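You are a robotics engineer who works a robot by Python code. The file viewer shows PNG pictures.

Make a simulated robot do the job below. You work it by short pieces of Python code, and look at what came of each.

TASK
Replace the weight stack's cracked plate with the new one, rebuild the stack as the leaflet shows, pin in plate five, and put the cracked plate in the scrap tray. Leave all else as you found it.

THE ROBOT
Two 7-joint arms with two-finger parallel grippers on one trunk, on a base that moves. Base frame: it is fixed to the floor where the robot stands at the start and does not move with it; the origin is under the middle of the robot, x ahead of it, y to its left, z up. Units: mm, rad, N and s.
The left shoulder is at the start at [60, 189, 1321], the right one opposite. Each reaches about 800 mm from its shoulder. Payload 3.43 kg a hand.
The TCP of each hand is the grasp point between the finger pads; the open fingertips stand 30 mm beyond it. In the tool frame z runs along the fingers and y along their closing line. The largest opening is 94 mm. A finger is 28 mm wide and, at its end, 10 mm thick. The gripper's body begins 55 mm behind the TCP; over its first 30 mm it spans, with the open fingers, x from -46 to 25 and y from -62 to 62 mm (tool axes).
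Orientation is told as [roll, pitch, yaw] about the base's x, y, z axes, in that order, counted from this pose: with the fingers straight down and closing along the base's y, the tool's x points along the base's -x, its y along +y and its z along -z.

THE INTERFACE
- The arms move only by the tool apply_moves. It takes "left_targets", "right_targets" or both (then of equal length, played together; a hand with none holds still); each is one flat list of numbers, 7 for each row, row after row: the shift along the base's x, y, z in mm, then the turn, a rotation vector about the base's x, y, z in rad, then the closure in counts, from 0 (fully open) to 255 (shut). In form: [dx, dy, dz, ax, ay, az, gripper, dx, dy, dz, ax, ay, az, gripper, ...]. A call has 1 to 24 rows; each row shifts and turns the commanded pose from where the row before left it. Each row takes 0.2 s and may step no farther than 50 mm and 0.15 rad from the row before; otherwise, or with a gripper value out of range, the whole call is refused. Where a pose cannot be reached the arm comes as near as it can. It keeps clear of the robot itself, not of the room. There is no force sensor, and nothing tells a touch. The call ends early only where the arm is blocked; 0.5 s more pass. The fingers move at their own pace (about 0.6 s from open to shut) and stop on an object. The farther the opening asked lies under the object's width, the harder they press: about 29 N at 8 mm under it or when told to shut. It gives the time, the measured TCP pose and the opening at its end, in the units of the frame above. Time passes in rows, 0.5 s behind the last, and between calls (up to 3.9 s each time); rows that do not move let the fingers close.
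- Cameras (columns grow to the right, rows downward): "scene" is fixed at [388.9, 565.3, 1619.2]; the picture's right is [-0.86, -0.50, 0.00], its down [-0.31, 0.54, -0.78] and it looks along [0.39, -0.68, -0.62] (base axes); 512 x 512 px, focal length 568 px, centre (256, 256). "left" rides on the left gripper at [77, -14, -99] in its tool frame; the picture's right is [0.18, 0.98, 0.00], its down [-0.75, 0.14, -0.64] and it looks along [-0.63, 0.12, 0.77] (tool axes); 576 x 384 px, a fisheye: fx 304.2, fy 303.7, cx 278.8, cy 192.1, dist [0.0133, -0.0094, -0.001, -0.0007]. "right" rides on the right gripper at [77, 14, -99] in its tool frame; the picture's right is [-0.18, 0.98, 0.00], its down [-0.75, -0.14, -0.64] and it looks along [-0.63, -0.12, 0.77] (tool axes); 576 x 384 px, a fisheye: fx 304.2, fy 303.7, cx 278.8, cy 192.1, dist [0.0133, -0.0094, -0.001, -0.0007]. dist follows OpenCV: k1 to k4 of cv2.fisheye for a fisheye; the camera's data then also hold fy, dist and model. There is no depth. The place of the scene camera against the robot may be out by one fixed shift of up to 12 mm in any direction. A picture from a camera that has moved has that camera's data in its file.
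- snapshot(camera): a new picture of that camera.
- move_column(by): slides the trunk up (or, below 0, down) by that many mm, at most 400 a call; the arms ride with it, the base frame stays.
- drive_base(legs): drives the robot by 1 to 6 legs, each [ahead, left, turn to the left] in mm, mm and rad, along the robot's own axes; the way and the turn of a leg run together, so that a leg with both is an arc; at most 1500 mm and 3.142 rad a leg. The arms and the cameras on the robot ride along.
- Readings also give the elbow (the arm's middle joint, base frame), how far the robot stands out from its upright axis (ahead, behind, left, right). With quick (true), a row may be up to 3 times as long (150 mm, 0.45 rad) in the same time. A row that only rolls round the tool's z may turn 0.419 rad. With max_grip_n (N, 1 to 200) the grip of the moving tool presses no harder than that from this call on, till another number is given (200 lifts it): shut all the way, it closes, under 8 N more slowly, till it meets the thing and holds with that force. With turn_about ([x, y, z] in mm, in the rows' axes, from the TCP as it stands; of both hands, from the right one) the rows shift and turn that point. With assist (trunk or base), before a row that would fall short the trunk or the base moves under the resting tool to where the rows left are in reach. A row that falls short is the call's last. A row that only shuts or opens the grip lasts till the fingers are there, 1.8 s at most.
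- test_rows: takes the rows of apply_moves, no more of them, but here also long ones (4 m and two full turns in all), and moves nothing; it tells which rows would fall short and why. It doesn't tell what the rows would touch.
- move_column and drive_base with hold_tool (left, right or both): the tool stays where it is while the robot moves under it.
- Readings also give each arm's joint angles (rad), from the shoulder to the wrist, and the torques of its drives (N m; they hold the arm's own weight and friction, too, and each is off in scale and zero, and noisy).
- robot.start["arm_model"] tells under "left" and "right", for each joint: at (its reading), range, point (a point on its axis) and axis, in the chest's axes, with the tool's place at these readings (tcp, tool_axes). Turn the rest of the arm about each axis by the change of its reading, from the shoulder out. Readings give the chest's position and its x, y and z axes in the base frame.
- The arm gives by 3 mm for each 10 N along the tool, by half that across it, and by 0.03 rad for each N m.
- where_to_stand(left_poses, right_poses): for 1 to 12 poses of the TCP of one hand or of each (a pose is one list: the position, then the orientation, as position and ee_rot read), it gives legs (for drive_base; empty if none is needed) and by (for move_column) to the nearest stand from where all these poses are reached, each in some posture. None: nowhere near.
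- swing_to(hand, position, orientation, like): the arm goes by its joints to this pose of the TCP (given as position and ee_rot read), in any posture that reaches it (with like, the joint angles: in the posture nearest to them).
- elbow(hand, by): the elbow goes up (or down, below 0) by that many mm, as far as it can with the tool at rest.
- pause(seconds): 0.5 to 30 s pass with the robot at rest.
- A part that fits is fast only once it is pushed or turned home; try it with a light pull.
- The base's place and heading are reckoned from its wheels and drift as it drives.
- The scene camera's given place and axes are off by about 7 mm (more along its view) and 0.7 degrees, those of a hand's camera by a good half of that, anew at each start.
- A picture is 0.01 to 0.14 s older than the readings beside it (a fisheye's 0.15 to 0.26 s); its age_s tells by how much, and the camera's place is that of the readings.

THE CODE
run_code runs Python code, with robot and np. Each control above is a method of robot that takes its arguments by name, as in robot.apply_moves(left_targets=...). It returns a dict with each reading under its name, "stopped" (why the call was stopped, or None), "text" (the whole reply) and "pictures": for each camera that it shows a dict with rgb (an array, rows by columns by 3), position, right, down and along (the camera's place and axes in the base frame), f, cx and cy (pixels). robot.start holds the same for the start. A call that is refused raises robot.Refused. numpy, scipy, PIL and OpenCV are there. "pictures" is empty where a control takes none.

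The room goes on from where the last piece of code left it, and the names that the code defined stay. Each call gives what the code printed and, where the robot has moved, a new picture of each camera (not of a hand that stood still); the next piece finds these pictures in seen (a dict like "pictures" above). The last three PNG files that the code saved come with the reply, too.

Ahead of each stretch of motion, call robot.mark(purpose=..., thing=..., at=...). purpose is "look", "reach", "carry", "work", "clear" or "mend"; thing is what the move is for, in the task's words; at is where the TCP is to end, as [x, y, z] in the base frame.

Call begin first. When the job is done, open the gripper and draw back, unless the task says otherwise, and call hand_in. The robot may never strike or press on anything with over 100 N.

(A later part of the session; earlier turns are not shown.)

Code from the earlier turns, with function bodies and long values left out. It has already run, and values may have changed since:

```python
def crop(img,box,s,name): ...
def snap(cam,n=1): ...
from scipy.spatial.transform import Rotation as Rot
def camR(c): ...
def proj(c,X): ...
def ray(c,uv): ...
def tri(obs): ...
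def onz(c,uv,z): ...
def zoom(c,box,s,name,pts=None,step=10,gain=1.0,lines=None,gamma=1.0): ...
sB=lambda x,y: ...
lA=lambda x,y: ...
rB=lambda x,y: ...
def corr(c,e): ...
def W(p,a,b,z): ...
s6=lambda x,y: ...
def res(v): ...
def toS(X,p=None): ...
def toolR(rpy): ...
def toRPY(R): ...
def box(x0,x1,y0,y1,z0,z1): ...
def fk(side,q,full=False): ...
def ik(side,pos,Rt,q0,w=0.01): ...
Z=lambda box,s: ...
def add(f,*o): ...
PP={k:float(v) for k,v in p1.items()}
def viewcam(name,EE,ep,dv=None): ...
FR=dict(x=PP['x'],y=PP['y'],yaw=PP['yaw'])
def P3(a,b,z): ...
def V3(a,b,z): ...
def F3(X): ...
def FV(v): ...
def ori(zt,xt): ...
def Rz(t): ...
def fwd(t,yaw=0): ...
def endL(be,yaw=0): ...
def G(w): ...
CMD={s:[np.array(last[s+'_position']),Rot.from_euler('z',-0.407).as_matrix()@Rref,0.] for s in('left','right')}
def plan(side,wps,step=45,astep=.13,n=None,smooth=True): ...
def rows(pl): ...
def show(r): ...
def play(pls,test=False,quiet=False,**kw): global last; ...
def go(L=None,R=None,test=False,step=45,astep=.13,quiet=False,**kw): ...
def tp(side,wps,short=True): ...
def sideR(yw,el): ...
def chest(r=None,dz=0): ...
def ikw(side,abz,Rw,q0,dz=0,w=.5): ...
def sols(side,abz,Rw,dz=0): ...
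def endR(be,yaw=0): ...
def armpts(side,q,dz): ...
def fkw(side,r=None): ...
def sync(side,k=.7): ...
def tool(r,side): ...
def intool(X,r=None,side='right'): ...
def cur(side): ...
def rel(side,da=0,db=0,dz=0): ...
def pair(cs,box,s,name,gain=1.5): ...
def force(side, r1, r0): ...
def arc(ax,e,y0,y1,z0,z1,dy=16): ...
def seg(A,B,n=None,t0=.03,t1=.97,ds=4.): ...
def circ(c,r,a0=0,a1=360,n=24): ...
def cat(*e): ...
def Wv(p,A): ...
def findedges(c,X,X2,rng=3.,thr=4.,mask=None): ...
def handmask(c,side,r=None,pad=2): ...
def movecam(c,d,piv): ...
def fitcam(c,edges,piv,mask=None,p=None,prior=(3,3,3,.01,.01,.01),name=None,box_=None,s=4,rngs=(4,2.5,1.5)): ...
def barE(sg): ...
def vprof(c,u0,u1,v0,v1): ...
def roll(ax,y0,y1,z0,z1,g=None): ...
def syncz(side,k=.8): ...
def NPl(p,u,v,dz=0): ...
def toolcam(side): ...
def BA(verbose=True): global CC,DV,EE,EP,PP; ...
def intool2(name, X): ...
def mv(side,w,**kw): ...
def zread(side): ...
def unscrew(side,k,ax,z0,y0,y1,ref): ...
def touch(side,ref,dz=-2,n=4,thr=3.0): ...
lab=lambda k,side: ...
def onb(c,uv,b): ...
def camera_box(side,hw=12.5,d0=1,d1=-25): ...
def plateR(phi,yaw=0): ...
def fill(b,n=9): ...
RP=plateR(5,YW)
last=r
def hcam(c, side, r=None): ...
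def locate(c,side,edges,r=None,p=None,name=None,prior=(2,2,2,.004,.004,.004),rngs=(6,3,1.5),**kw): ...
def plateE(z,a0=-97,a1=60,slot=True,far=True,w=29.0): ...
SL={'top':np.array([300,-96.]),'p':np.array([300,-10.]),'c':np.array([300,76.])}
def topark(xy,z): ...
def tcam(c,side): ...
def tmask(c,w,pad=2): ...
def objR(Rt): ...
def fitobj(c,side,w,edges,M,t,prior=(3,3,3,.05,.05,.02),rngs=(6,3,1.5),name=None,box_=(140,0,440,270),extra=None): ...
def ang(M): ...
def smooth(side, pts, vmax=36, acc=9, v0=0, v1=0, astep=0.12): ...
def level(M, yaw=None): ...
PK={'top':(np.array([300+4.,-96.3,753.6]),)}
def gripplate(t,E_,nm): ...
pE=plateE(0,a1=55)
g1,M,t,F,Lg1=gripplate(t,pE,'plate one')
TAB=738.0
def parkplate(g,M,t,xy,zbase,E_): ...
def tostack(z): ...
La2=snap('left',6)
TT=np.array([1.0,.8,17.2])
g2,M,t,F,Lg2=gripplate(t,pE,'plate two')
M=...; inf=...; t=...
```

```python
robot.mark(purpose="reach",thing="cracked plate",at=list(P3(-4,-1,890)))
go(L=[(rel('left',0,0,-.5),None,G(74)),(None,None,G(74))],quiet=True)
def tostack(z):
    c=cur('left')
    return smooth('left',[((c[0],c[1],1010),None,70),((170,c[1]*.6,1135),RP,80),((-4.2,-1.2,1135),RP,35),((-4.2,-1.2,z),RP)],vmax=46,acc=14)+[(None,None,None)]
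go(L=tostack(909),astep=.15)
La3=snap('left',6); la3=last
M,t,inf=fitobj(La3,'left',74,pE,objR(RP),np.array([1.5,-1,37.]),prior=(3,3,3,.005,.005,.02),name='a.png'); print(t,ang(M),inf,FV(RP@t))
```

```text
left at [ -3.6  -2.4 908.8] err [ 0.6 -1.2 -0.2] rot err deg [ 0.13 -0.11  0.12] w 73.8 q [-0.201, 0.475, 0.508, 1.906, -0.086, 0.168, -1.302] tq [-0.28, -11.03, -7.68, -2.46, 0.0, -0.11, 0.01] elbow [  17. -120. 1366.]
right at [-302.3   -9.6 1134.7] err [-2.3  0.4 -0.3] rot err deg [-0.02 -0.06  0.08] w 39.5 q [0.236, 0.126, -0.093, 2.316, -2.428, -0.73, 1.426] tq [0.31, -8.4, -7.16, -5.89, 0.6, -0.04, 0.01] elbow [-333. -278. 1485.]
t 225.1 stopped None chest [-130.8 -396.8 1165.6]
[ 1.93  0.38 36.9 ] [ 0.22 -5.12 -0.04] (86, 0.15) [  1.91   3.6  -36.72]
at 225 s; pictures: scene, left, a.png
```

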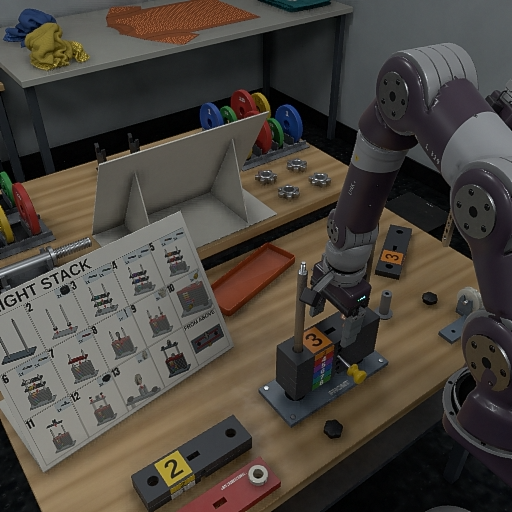

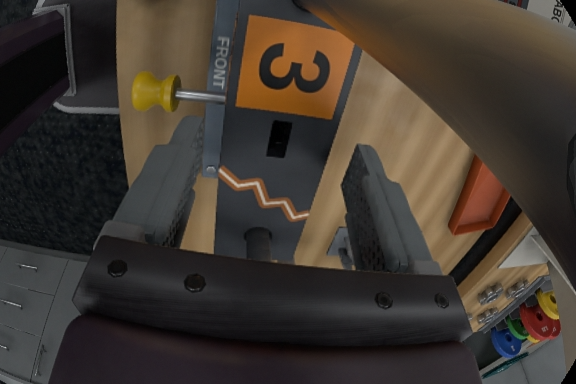

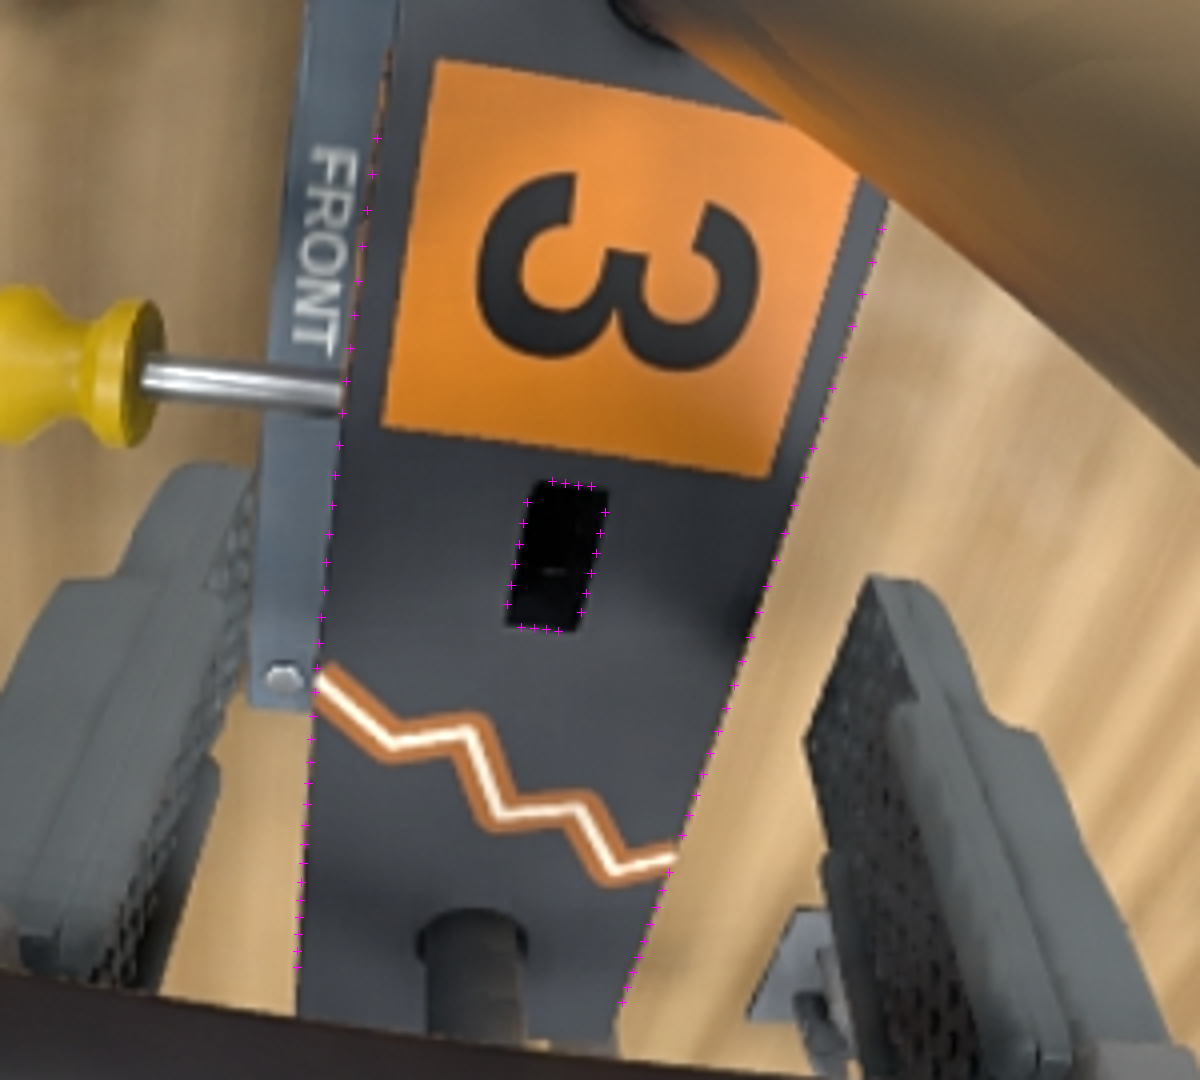

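```python
print(tp('left',[((-4,-1,1135),RP),((170,60,1130),plateR(1)),((300,76,1010),plateR(1)),((300,76,772),plateR(1))]))
g3,M,t,F,Lg3=gripplate(t,pE,'cracked plate')
if -19<F[2]<-7:
    r1_=last
    go(L=smooth('left',[((g3[0],g3[1]-.3,1082),None)],vmax=24,acc=6),quiet=True); print(force('left',last,r1_),F3(last['left_position']))
    Le3=snap('left',6); le3=last; M,t,inf=fitobj(Le3,'left',58,plateE(0,a1=70),M,t,name='a.png'); print(t,ang(M),inf); Me3,te3=M,t
    if t[2]<22 and abs(ang(M)[0])<3:
        M,t=parkplate(g3,M,t,SL['c'],TAB+.7,plateE(0,a1=70)); PK['c']=(cur('left').copy(),CMD['left'][1].copy(),M,t)
```

```text
left hand would fall short: row 2 (row 2: joint 6 at its end (1 is at the shoulder); short by 24.0 mm and 0.017 rad; another posture of the arm reaches the last pose; with assist the robot looks for a place from which the rows are in reach)
gripped [ -3.27   0.1  889.34] 59.2 [ 1.59  0.64 14.96] [ 0.95 -7.19  0.2 ] (50, 0.14)
weight [  1.6  -0.6 -10.3] [ -1.89   0.17 895.3 ]
[-1.3 -2.7 -3.9] [  -0.84   -1.17 1079.4 ]
[ 0.54  0.43 17.8 ] [ 0.06 -2.99 -0.01] (58, 0.16)
over [301.32  75.42 778.9 ] [ 0.24  0.47 18.16] [-0.11 -2.46 -0.12] (59, 0.12) [0.531, 1.176, 0.309, 1.15, 0.063, 0.457, -2.171]
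[-2.   0.2  6.1] [301.43  75.91 772.5 ]
[300.   76.  770.2] [301.47  76.01 772.5 ] [-0.9 -1.3  9.4]
at 237 s; pictures: scene, left, a.png
```

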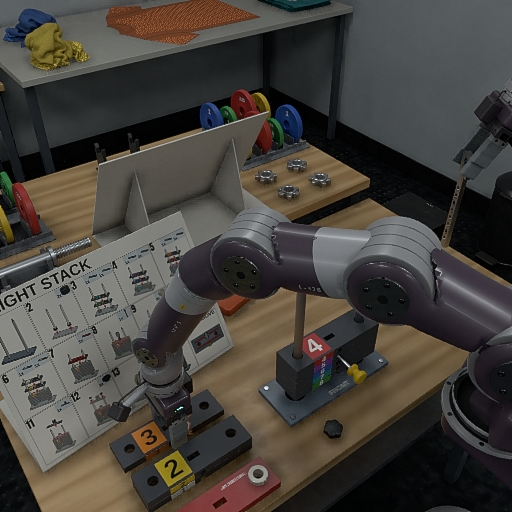

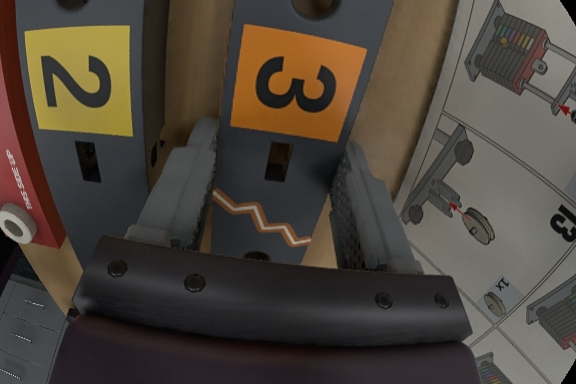

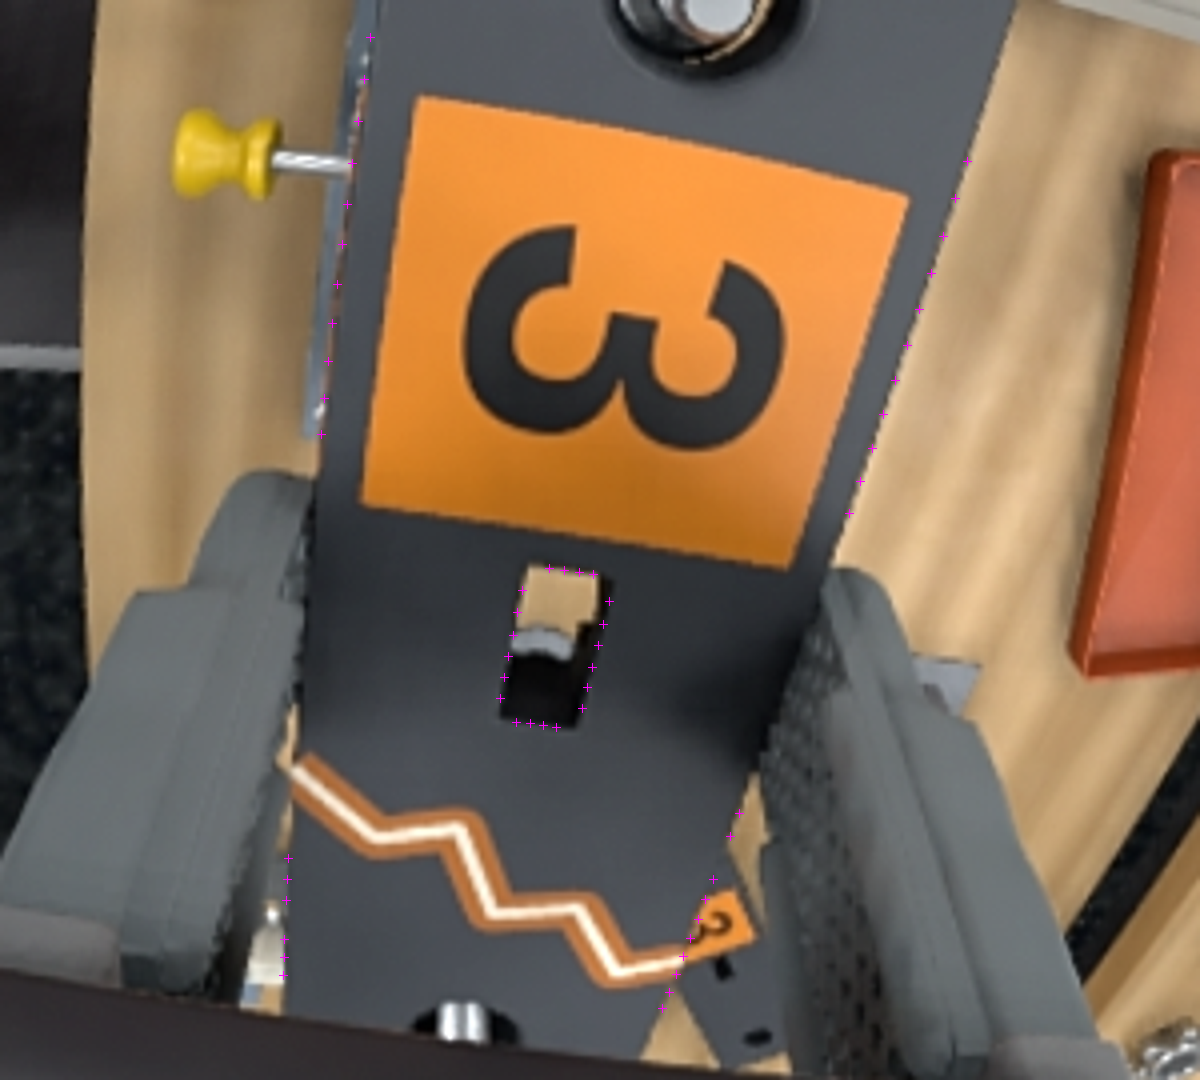

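```python
NPc=F3(NPl(PP,0,0)); e_=F3(NPl(PP,50,0))-NPc; NY=float(np.degrees(np.arctan2(-e_[1],e_[0]))); print(NPc,NY)
robot.mark(purpose="reach",thing="new plate",at=list(P3(NPc[0],NPc[1],771)))
go(L=[(rel('left',0,0,0),None,G(74)),(None,None,G(74))],quiet=True)
Lpc=snap('left',4); lpc=last
w=smooth('left',[((300,76,840),None,30),((265,45,980),plateR(0,NY+55))],vmax=46,acc=14,astep=.14)
go(L=w,test=True,astep=.15)
go(L=w,astep=.15); before_turn=last
```

```text
[-406.12  195.4   755.76] 32.92661577576
left 15 every row is in reach
left at [267.4  45.1 980.2] err [2.4 0.1 0.2] rot err deg [ 0.06  0.06 -0.  ] w 74.2 q [0.483, 0.606, 0.272, 1.566, 0.0, 0.695, -0.532] tq [-0.22, -13.27, -9.29, -4.63, 0.09, 0.04, -0.01] elbow [ 172. -134. 1370.]
right at [-300.8   -9.9 1134. ] err [-0.8  0.1 -1. ] rot err deg [-0.09 -0.04 -0.06] w 39.5 q [0.236, 0.122, -0.086, 2.313, -2.429, -0.73, 1.428] tq [0.31, -8.26, -7.24, -5.9, 0.62, -0.04, 0.05] elbow [-330. -277. 1481.]
t 241.5 stopped None chest [-129.6 -397.1 1165.3]
at 241 s; pictures: scene, left
```

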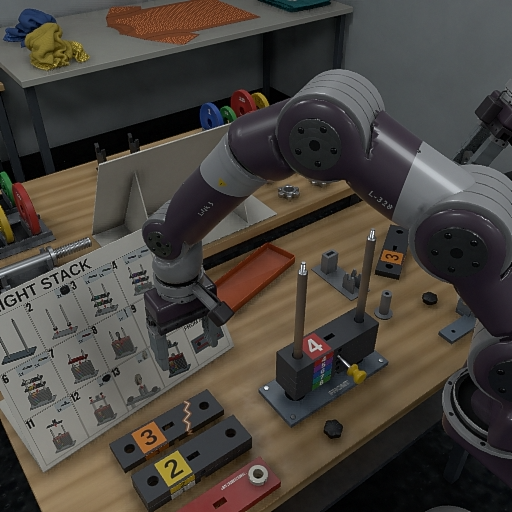

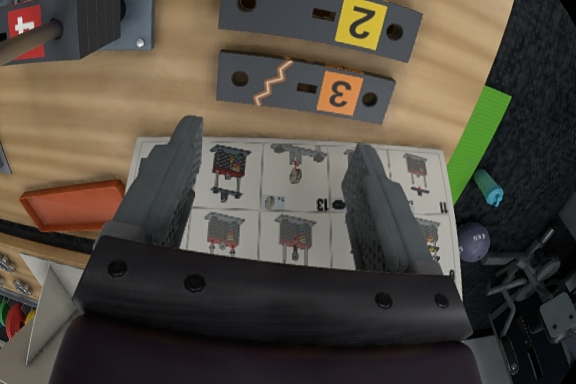

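```python
import inspect
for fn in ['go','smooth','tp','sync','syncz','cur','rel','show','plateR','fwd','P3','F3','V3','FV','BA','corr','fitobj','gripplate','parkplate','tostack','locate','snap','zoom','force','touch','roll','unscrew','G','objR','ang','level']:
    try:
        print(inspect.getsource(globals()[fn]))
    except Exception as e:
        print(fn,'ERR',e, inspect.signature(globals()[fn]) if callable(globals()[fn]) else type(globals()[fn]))
```

```text
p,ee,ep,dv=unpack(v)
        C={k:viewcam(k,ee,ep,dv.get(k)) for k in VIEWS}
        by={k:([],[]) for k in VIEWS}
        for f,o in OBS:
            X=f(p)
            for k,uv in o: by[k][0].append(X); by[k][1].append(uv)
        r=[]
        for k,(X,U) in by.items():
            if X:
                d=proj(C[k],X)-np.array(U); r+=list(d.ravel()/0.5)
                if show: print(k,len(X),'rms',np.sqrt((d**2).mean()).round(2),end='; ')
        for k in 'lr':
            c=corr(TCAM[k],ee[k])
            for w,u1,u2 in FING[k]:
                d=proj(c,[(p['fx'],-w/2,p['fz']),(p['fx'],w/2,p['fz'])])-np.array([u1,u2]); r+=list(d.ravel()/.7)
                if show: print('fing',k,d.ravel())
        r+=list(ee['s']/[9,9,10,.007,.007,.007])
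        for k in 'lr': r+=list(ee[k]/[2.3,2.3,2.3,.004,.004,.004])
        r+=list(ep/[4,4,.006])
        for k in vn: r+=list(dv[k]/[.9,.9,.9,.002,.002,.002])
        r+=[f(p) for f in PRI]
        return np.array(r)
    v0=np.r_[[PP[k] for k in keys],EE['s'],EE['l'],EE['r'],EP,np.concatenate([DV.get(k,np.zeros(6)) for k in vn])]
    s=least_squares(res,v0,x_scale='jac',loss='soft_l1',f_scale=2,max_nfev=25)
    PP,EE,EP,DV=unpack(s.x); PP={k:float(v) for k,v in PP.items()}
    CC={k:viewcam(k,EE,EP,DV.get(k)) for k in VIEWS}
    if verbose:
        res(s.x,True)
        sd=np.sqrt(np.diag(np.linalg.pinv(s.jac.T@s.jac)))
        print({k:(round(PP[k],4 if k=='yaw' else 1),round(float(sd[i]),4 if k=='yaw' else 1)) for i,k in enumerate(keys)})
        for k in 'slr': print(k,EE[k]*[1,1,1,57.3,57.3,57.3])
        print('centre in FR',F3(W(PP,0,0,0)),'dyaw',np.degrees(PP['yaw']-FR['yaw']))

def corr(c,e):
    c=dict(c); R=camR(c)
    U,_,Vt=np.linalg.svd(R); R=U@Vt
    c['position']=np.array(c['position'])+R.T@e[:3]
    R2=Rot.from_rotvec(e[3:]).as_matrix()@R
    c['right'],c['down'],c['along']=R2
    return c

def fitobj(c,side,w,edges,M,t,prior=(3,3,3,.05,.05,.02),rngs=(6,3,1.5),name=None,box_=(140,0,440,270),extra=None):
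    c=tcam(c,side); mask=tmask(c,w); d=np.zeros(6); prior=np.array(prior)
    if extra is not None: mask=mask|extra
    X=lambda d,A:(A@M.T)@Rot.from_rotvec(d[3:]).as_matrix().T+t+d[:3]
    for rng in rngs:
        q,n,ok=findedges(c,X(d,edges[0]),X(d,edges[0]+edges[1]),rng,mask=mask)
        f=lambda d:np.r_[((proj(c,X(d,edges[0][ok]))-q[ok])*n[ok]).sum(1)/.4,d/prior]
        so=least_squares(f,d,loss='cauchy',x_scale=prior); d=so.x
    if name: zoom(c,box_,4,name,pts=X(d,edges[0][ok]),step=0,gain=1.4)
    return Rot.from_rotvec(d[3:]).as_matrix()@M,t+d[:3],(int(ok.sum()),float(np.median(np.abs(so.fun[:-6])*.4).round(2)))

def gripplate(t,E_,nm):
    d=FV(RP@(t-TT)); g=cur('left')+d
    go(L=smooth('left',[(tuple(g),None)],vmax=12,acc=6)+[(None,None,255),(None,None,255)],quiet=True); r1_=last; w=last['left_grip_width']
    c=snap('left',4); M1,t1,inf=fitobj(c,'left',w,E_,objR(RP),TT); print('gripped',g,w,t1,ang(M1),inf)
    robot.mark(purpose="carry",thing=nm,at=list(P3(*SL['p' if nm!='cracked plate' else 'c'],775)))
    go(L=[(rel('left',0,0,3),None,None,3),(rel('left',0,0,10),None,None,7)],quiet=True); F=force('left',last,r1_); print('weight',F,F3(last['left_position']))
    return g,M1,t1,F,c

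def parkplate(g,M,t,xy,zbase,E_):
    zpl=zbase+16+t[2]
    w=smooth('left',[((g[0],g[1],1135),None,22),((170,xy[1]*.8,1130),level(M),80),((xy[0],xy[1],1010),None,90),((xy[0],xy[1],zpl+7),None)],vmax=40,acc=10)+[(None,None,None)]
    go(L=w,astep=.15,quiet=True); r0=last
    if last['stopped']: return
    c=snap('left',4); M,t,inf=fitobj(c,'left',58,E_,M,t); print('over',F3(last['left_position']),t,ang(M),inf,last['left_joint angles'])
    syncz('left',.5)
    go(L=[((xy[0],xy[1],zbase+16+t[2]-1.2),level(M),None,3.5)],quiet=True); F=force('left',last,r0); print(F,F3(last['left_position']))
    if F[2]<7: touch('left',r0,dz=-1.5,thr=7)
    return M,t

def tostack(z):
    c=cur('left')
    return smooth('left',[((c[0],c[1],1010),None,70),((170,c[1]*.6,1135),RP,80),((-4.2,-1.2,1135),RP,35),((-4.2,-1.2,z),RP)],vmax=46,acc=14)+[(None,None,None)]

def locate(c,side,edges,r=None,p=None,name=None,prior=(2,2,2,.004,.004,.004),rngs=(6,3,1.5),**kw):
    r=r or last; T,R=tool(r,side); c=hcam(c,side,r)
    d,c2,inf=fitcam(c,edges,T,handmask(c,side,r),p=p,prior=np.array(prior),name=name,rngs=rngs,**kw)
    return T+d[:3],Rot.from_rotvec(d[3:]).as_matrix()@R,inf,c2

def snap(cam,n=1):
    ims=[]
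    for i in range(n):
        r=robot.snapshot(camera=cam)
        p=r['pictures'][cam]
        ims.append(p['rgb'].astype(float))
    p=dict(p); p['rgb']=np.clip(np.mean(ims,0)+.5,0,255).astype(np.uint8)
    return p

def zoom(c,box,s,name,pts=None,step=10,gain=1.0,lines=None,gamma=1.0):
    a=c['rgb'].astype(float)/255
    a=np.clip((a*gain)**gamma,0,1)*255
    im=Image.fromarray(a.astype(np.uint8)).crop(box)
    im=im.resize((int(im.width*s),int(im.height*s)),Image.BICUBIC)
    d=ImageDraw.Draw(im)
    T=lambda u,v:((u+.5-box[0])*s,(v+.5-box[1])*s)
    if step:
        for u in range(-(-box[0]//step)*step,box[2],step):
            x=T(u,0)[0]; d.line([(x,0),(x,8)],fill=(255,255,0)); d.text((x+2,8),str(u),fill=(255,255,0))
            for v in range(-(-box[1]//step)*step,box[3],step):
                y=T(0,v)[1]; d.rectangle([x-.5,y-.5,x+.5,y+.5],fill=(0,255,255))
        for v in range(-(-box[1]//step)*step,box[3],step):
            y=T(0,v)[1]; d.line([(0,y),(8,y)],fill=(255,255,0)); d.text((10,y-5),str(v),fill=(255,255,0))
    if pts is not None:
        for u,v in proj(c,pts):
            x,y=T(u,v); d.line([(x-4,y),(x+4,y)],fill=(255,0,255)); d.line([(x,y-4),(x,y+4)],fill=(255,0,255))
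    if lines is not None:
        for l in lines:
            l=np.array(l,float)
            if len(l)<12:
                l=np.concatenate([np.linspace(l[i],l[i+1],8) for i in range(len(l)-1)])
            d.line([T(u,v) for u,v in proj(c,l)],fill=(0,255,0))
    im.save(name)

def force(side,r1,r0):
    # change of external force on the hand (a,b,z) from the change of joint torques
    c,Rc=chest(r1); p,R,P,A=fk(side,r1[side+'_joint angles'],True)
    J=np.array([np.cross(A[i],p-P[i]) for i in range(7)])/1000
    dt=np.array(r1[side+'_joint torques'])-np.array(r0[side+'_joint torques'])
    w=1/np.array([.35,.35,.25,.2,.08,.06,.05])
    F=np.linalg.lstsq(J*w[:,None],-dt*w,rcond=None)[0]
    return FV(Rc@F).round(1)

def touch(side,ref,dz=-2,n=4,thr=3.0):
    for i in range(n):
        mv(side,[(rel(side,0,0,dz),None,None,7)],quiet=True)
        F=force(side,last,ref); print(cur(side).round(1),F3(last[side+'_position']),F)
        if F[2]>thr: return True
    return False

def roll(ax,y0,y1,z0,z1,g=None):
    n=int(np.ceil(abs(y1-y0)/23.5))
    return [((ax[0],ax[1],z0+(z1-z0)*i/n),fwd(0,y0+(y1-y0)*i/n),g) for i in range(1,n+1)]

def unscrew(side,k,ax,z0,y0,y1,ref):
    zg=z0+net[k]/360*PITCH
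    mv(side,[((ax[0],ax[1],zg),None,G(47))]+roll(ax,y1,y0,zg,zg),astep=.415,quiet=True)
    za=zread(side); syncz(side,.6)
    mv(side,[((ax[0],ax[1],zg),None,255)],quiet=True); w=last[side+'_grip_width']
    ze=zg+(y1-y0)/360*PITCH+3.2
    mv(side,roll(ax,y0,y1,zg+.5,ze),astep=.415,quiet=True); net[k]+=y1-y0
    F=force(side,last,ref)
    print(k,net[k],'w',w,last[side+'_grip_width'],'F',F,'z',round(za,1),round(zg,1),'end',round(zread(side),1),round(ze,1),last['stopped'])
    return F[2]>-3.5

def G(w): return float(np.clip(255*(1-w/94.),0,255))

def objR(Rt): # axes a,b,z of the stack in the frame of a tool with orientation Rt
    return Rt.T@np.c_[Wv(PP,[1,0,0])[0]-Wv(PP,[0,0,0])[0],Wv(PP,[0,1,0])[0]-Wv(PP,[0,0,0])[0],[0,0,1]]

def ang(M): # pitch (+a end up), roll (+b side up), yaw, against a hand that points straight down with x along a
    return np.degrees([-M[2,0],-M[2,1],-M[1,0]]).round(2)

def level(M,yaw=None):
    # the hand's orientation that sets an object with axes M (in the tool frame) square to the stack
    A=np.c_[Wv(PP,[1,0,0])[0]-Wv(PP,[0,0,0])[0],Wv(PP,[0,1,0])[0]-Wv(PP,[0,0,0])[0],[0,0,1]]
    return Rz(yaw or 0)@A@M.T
at 241 s; pictures: none, as the robot has not moved
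```

```python
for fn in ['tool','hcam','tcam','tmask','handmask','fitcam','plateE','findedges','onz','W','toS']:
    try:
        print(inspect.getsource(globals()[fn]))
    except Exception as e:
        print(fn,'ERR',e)
print(FR); print(PP); print(TT); print({k:(v[0],v[3],ang(v[2])) for k,v in PK.items()})
```

```text
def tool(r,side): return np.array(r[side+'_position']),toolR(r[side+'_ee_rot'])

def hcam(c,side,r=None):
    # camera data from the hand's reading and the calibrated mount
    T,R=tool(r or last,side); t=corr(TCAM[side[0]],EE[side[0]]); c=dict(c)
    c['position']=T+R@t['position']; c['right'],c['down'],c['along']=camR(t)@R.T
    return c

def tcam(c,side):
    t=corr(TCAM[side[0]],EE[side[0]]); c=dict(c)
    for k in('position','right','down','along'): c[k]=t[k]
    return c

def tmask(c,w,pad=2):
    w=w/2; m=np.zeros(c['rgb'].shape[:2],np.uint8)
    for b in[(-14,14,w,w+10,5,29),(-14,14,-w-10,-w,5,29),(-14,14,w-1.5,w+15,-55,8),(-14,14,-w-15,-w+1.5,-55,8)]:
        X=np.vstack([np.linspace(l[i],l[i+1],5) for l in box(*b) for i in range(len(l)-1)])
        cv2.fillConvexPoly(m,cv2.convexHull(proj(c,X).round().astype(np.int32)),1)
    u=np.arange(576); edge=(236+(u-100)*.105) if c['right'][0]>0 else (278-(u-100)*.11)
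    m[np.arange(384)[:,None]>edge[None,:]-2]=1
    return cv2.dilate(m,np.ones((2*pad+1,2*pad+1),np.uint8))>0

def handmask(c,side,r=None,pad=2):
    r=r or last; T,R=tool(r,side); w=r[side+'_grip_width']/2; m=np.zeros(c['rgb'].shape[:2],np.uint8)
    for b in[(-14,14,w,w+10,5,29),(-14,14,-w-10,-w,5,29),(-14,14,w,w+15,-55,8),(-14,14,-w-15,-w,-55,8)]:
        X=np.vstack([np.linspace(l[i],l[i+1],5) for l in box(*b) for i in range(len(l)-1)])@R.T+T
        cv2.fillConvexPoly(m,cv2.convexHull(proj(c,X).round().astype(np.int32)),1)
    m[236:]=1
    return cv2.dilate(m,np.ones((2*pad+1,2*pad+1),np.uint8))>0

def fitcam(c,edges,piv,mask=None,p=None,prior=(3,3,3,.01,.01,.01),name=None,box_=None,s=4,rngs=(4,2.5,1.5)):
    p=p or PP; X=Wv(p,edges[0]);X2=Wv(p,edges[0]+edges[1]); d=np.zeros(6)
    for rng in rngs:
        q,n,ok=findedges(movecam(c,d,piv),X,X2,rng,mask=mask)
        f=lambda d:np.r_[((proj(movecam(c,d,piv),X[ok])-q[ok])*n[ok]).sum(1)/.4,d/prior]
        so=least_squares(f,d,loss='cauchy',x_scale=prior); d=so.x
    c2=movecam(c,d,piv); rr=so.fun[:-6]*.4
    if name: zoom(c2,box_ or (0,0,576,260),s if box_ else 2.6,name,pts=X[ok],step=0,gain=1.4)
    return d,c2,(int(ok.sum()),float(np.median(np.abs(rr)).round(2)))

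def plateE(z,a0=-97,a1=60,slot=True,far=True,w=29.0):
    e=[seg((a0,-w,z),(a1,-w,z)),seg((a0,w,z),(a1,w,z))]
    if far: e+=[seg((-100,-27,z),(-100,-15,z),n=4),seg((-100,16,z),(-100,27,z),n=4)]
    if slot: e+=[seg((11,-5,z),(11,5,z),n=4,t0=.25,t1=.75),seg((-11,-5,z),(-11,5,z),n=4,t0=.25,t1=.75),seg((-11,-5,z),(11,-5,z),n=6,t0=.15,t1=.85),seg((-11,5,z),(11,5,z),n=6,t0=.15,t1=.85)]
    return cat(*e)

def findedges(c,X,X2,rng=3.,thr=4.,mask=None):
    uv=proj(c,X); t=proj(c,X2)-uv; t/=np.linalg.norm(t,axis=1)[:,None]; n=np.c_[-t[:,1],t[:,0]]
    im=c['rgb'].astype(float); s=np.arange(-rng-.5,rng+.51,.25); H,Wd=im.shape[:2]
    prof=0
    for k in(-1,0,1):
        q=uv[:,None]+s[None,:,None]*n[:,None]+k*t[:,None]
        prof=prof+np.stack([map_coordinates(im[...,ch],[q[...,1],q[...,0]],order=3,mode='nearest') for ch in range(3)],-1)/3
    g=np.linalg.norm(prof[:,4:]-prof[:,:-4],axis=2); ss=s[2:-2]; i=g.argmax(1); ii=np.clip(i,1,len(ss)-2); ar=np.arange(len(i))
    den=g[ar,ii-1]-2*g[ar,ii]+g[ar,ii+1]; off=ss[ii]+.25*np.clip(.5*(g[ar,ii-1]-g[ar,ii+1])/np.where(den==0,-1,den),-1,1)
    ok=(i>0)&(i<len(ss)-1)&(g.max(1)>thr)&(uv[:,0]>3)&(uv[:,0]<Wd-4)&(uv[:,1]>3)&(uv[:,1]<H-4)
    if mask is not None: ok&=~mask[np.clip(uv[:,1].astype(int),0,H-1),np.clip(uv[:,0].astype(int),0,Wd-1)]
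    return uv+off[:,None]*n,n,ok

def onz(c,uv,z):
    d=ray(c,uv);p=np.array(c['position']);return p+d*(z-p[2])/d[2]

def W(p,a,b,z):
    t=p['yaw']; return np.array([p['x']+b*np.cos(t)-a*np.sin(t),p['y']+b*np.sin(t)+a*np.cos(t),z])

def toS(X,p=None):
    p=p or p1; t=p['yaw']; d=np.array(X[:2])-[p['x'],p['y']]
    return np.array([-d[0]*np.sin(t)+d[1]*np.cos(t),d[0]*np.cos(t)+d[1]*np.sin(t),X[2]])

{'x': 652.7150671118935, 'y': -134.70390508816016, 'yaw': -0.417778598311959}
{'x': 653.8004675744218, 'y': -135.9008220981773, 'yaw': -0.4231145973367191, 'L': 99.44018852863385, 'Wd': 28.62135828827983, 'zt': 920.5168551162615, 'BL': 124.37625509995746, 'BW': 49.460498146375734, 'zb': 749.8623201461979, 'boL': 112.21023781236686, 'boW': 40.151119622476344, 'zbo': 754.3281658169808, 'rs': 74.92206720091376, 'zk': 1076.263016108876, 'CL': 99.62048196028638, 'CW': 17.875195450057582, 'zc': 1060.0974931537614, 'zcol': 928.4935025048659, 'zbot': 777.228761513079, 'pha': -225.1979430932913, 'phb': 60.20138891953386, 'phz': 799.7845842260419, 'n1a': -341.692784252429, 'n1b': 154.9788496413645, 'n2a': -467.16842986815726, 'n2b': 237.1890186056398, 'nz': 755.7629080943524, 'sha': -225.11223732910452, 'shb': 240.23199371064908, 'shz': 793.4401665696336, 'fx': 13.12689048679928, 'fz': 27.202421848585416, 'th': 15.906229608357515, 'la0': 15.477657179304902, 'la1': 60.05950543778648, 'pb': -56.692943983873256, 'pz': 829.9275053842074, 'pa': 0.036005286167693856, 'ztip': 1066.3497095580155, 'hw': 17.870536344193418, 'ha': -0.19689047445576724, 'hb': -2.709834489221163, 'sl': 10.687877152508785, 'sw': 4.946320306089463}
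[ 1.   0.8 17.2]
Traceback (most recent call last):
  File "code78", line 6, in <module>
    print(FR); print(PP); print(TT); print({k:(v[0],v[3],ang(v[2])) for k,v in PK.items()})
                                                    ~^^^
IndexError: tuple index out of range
at 241 s; pictures: none, as the robot has not moved
```

```python
for k,v in PK.items(): print(k,len(v),[np.round(x,2) if np.ndim(x)<2 else 'mat' for x in v])
show(last)
print([ (k,last[k]) for k in last if k not in('pictures','text')])
c=snap('scene',2); zoom(c,(0,0,512,512),2,'s.png',step=0)
c=snap('left',2); zoom(c,(0,0,576,384),2,'l.png',step=0)
c=snap('right',2); zoom(c,(0,0,576,384),2,'r.png',step=0)
```

```text
top 1 [array([304. , -96.3, 753.6])]
1 4 [array([300.  , -10.  , 770.52]), 'mat', 'mat', array([ 0.52,  0.35, 17.72])]
2 4 [array([300.  , -10.  , 788.61]), 'mat', 'mat', array([ 0.63,  0.29, 19.11])]
c 4 [array([300.  ,  76.  , 770.16]), 'mat', 'mat', array([ 0.24,  0.47, 18.16])]
left at [267.4  45.1 980.2] err [2.4 0.1 0.2] rot err deg [ 0.06  0.06 -0.  ] w 74.2 q [0.483, 0.606, 0.272, 1.566, 0.0, 0.695, -0.532] tq [-0.22, -13.27, -9.29, -4.63, 0.09, 0.04, -0.01] elbow [ 172. -134. 1370.]
right at [-300.8   -9.9 1134. ] err [-0.8  0.1 -1. ] rot err deg [-0.09 -0.04 -0.06] w 39.5 q [0.236, 0.122, -0.086, 2.313, -2.429, -0.73, 1.428] tq [0.31, -8.26, -7.24, -5.9, 0.62, -0.04, 0.05] elbow [-330. -277. 1481.]
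t 241.5 stopped None chest [-129.6 -397.1 1165.3]
[('stopped', None), ('clock', 241.5), ('left_position', [802.4, 91.4, 980.2]), ('left_ee_rot', [0.001, 0.001, -0.454]), ('left_grip_width', 74.2), ('left_joint angles', [0.483, 0.606, 0.272, 1.566, 0.0, 0.695, -0.532]), ('left_joint torques', [-0.22, -13.27, -9.29, -4.63, 0.09, 0.04, -0.01]), ('left_elbow', [600.3, 76.4, 1369.7]), ('right_position', [521.6, -405.6, 1134.0]), ('right_ee_rot', [-0.002, -0.489, 0.542]), ('right_grip_width', 39.5), ('right_joint angles', [0.236, 0.122, -0.086, 2.313, -2.429, -0.73, 1.428]), ('right_joint torques', [0.31, -8.26, -7.24, -5.9, 0.62, -0.04, 0.05]), ('right_elbow', [265.4, -324.1, 1481.1]), ("left joints allow a turn about the tool's z of", [2.443, -3.491]), ('trunk travel left (down, up)', [-738.0, 252.0]), ('robot x, y, heading', [235.6, -92.1, -0.407]), ('stands out', [501.0, 241.0, 445.0, 313.0]), ('chest position', [237.2, -92.1, 1165.3]), ('chest axes', [[0.9182, -0.3962, -0.0015], [0.3962, 0.9182, -0.0004], [0.0016, -0.0003, 1.0]])]
at 241 s; pictures: s.png, l.png, r.png
```

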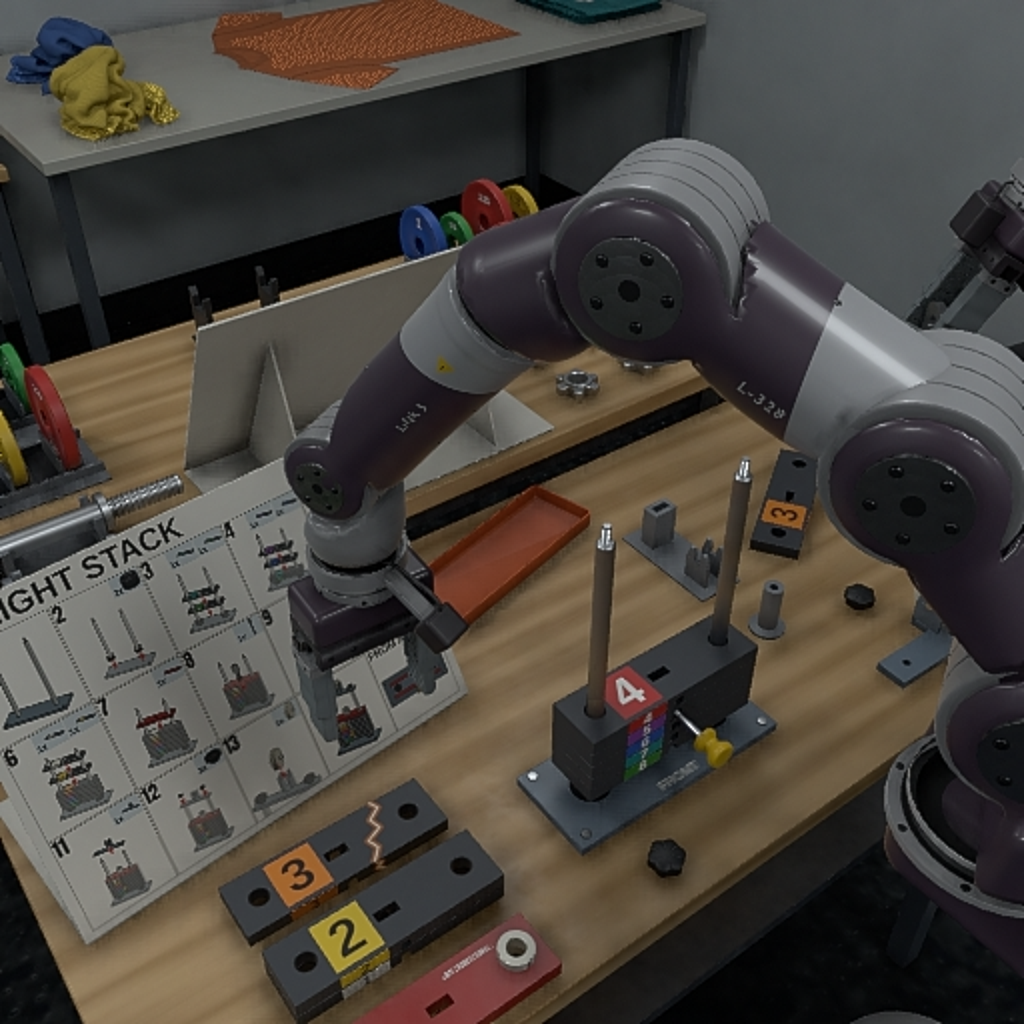

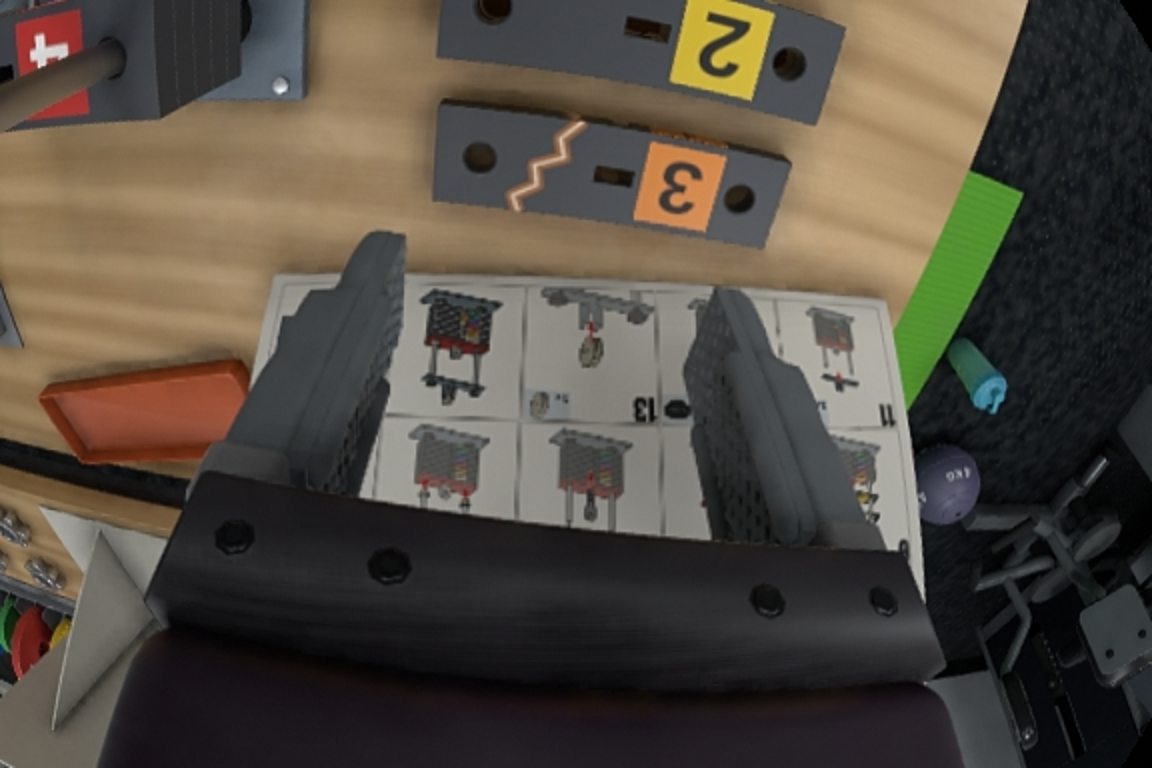

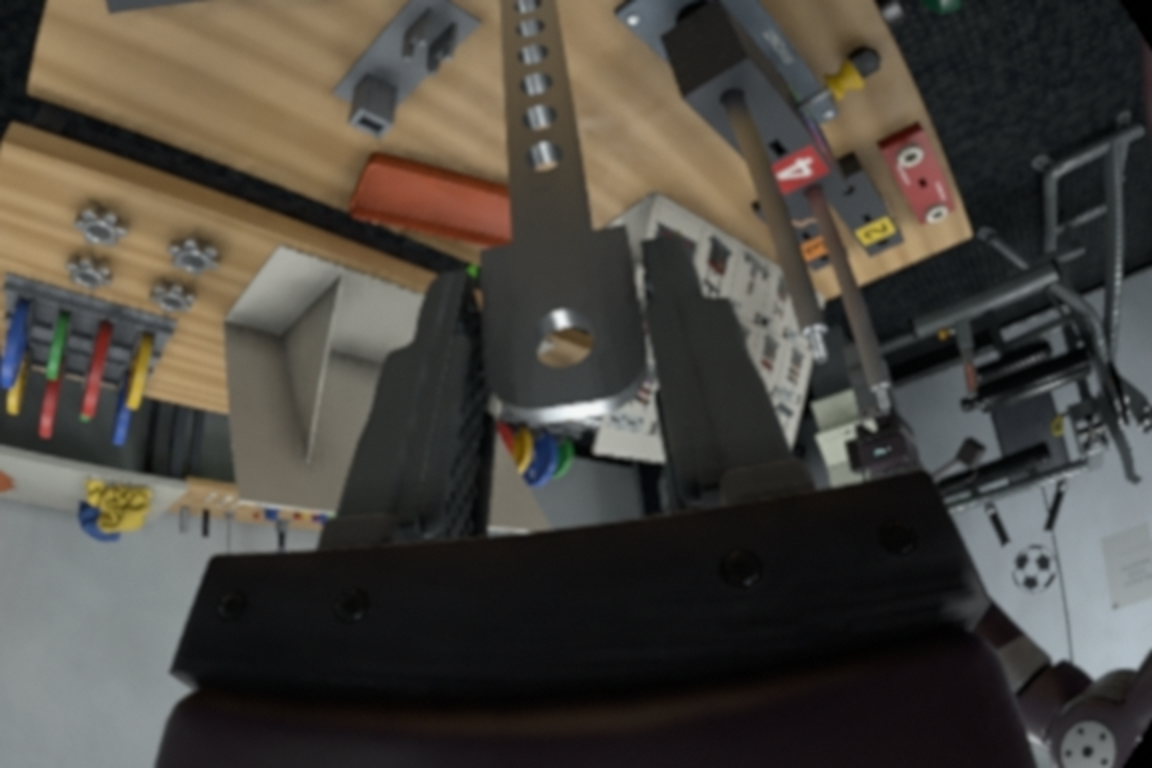

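```python
def resync(r,r0):
    # carry the commanded poses along with the base
    x0,y0,h0=r0['robot x, y, heading']; x1,y1,h1=r['robot x, y, heading']
    for s in('left','right'):
        T0,R0=tool(r0,s); T1,R1=tool(r,s)
        dR=R1@R0.T
        CMD[s][0]=T1+dR@(CMD[s][0]-T0); CMD[s][1]=dR@CMD[s][1]
robot.mark(purpose="reach",thing="new plate",at=list(P3(-406,195,772)))
before_turn=last
r=robot.drive_base(legs=[[0,0,-0.96]]); print(r['text'][:600]); last=r; resync(r,before_turn); show(r); print(r['robot x, y, heading'])
print(cur('left'),cur('right'), np.degrees(Rot.from_matrix(CMD['left'][1]@plateR(0,NY).T).as_rotvec()))
```

```text
clock: 244.4
left_position: [702.6, -460.1, 980.5]
left_ee_rot: [0.002, 0.003, -1.439]
left_grip_width: 74.2
left_joint angles: [0.483, 0.606, 0.274, 1.566, -0.002, 0.695, -0.531]
left_joint torques: [-0.33, -13.6, -9.12, -4.27, 0.12, -0.03, -0.03]
left_elbow: [577.9, -300.4, 1370.8]
right_position: [133.7, -504.3, 1135.9]
right_ee_rot: [-0.002, -0.489, -0.437]
right_grip_width: 39.5
right_joint angles: [0.236, 0.12, -0.086, 2.313, -2.429, -0.73, 1.428]
right_joint torques: [0.43, -7.95, -7.08, -5.98, 0.6, -0.03, 0.03]
right_elbow: [57.6, -242.9, 1482.9]
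trunk travel left (down, up): [-738.0, 
left at [-277.2  177.6  980.5] err [1.3 2.  0.2] rot err deg [-0.02  0.08 -0.  ] w 74.2 q [0.483, 0.606, 0.274, 1.566, -0.002, 0.695, -0.531] tq [-0.33, -13.6, -9.12, -4.27, 0.12, -0.03, -0.03] elbow [-182.   -1. 1371.]
right at [-548.4 -324.4 1135.9] err [-0.5 -0.6 -1. ] rot err deg [-0.02 -0.1  -0.06] w 39.5 q [0.236, 0.12, -0.086, 2.313, -2.429, -0.73, 1.428] tq [0.43, -7.95, -7.08, -5.98, 0.6, -0.03, 0.03] elbow [-340. -500. 1483.]
t 244.4 stopped None chest [-131.7 -397.1 1166.1]
[236.8, -92.1, -1.391]
[-278.43  175.59  980.3 ] [-547.89 -323.8  1136.9 ] [ 0.12 -0.04 -1.44]
at 244 s; pictures: scene, right, left
```

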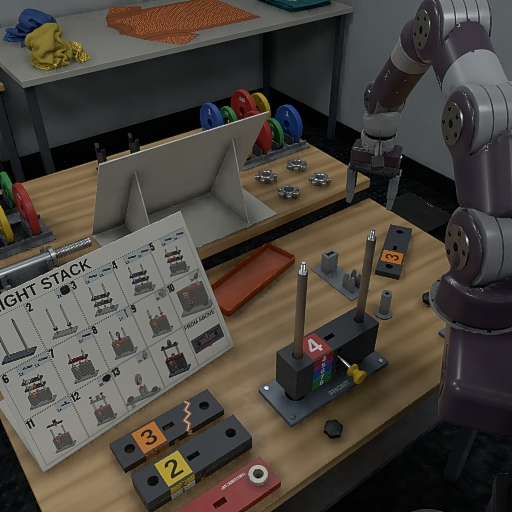

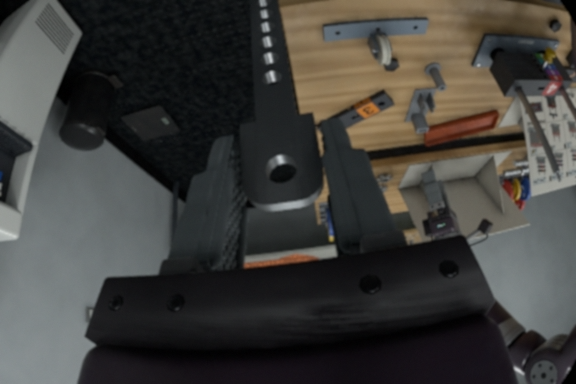

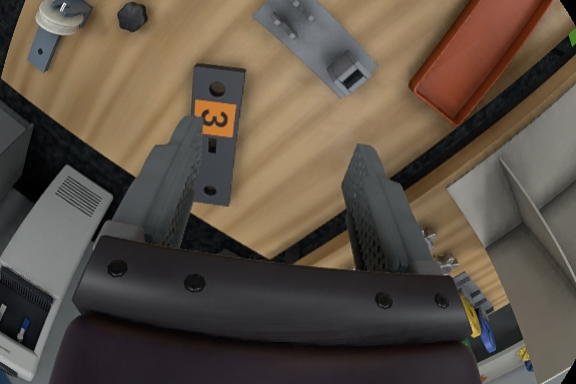

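```python
Lnew0=snap('left',4); rnew0=last; Snew0=snap('scene',4)
c=hcam(Lnew0,'left')
zoom(c,(170,50,290,220),6,'a.png',step=10,gain=1.3)
zoom(Snew0,(200,230,320,330),8,'b.png',step=10,gain=1.3)
zoom(c,(390,0,576,140),5,'c.png',step=10,gain=1.3)
for uv in [(194,65),(246,68),(230,206),(217,89),(210,190)]: print(uv,F3(onz(c,uv,754.5)))
```

```text
(194, 65) [-345.06  115.08  754.5 ]
(246, 68) [-311.23  162.18  754.5 ]
(230, 206) [-484.38  271.29  754.5 ]
(217, 89) [-351.77  152.8   754.5 ]
(210, 190) [-479.12  232.1   754.5 ]
at 244 s; pictures: a.png, b.png, c.png
```

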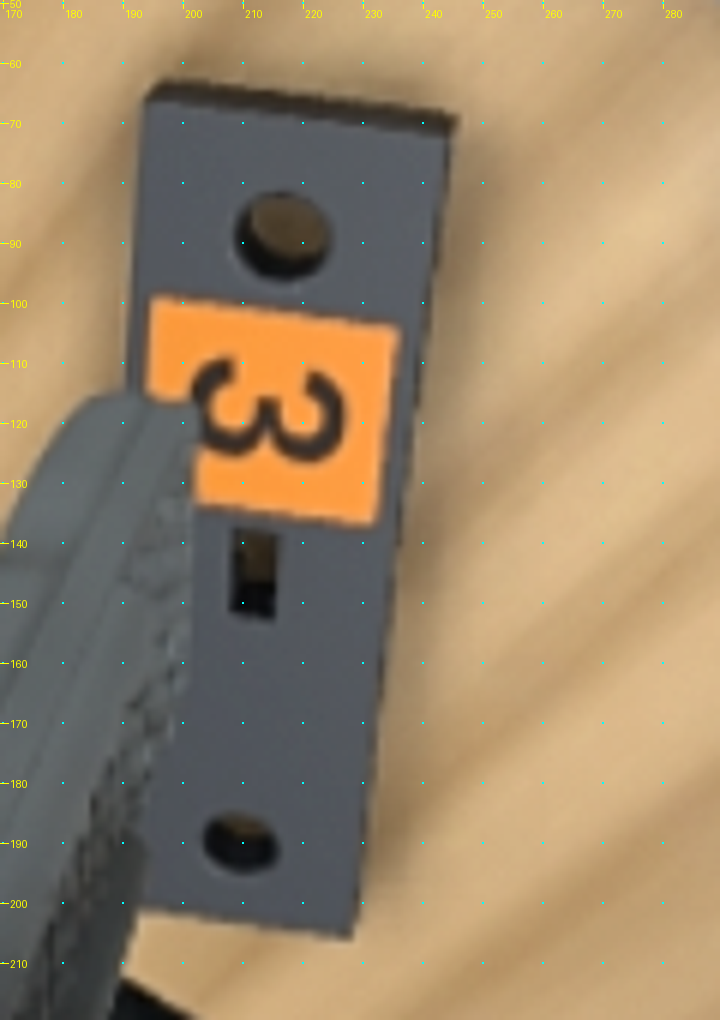

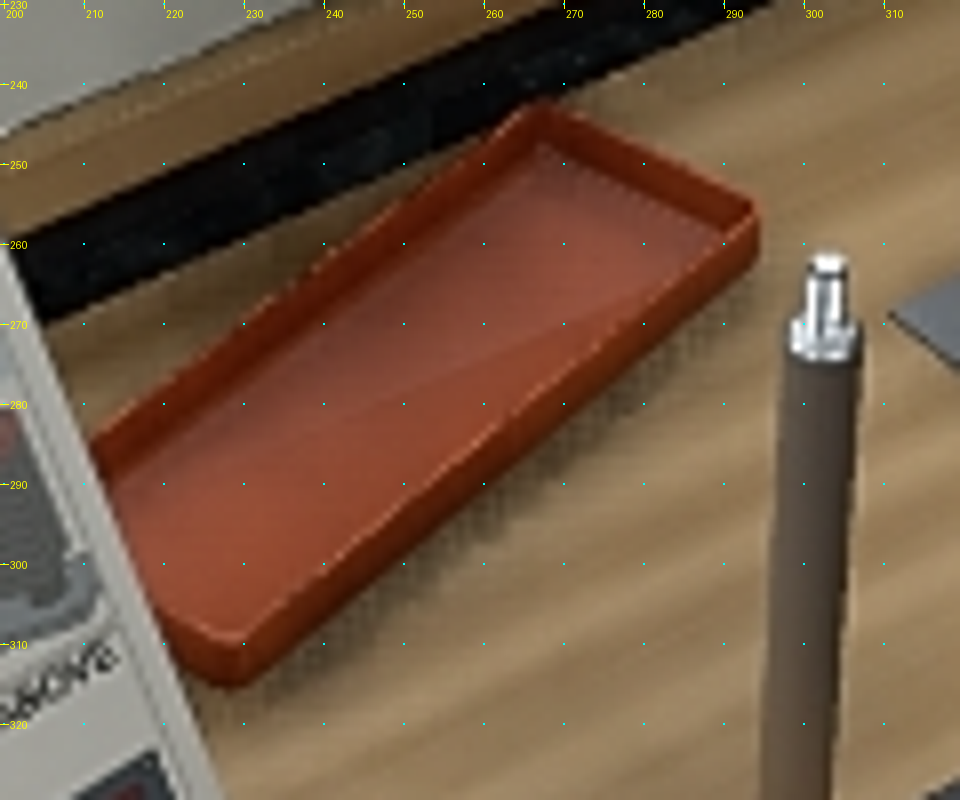

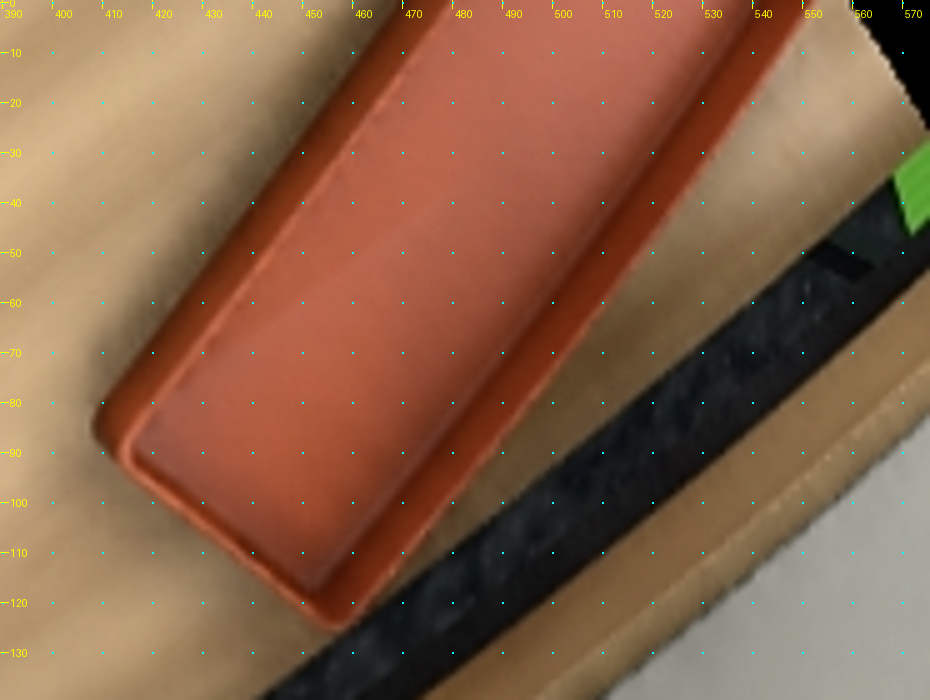

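```python
h1=F3(onz(c,(216.6,88.8),754.5)); h2=F3(onz(c,(209.6,190),754.5)); NPc2=(h1+h2)/2; NY2=np.degrees(np.arctan2(h2[1]-h1[1],h1[0]-h2[0])); print(NPc2,NY2,np.linalg.norm(h1-h2))
RN=plateR(0,NY2)
w=smooth('left',[((NPc2[0]+8,NPc2[1]-2,880),RN,60),((NPc2[0]-.5,NPc2[1]-1.2,812),RN)],vmax=40,acc=12)+[(None,None,None)]
print(tp('left',[((NPc2[0],NPc2[1],812),RN),((NPc2[0],NPc2[1],770),RN)]))
go(L=w,test=True,astep=.15)
```

```text
[-415.69  191.98  754.5 ] 31.876524368419116 150.31233028860746
every row is in reach
left 11 every row is in reach
at 244 s; pictures: scene
```

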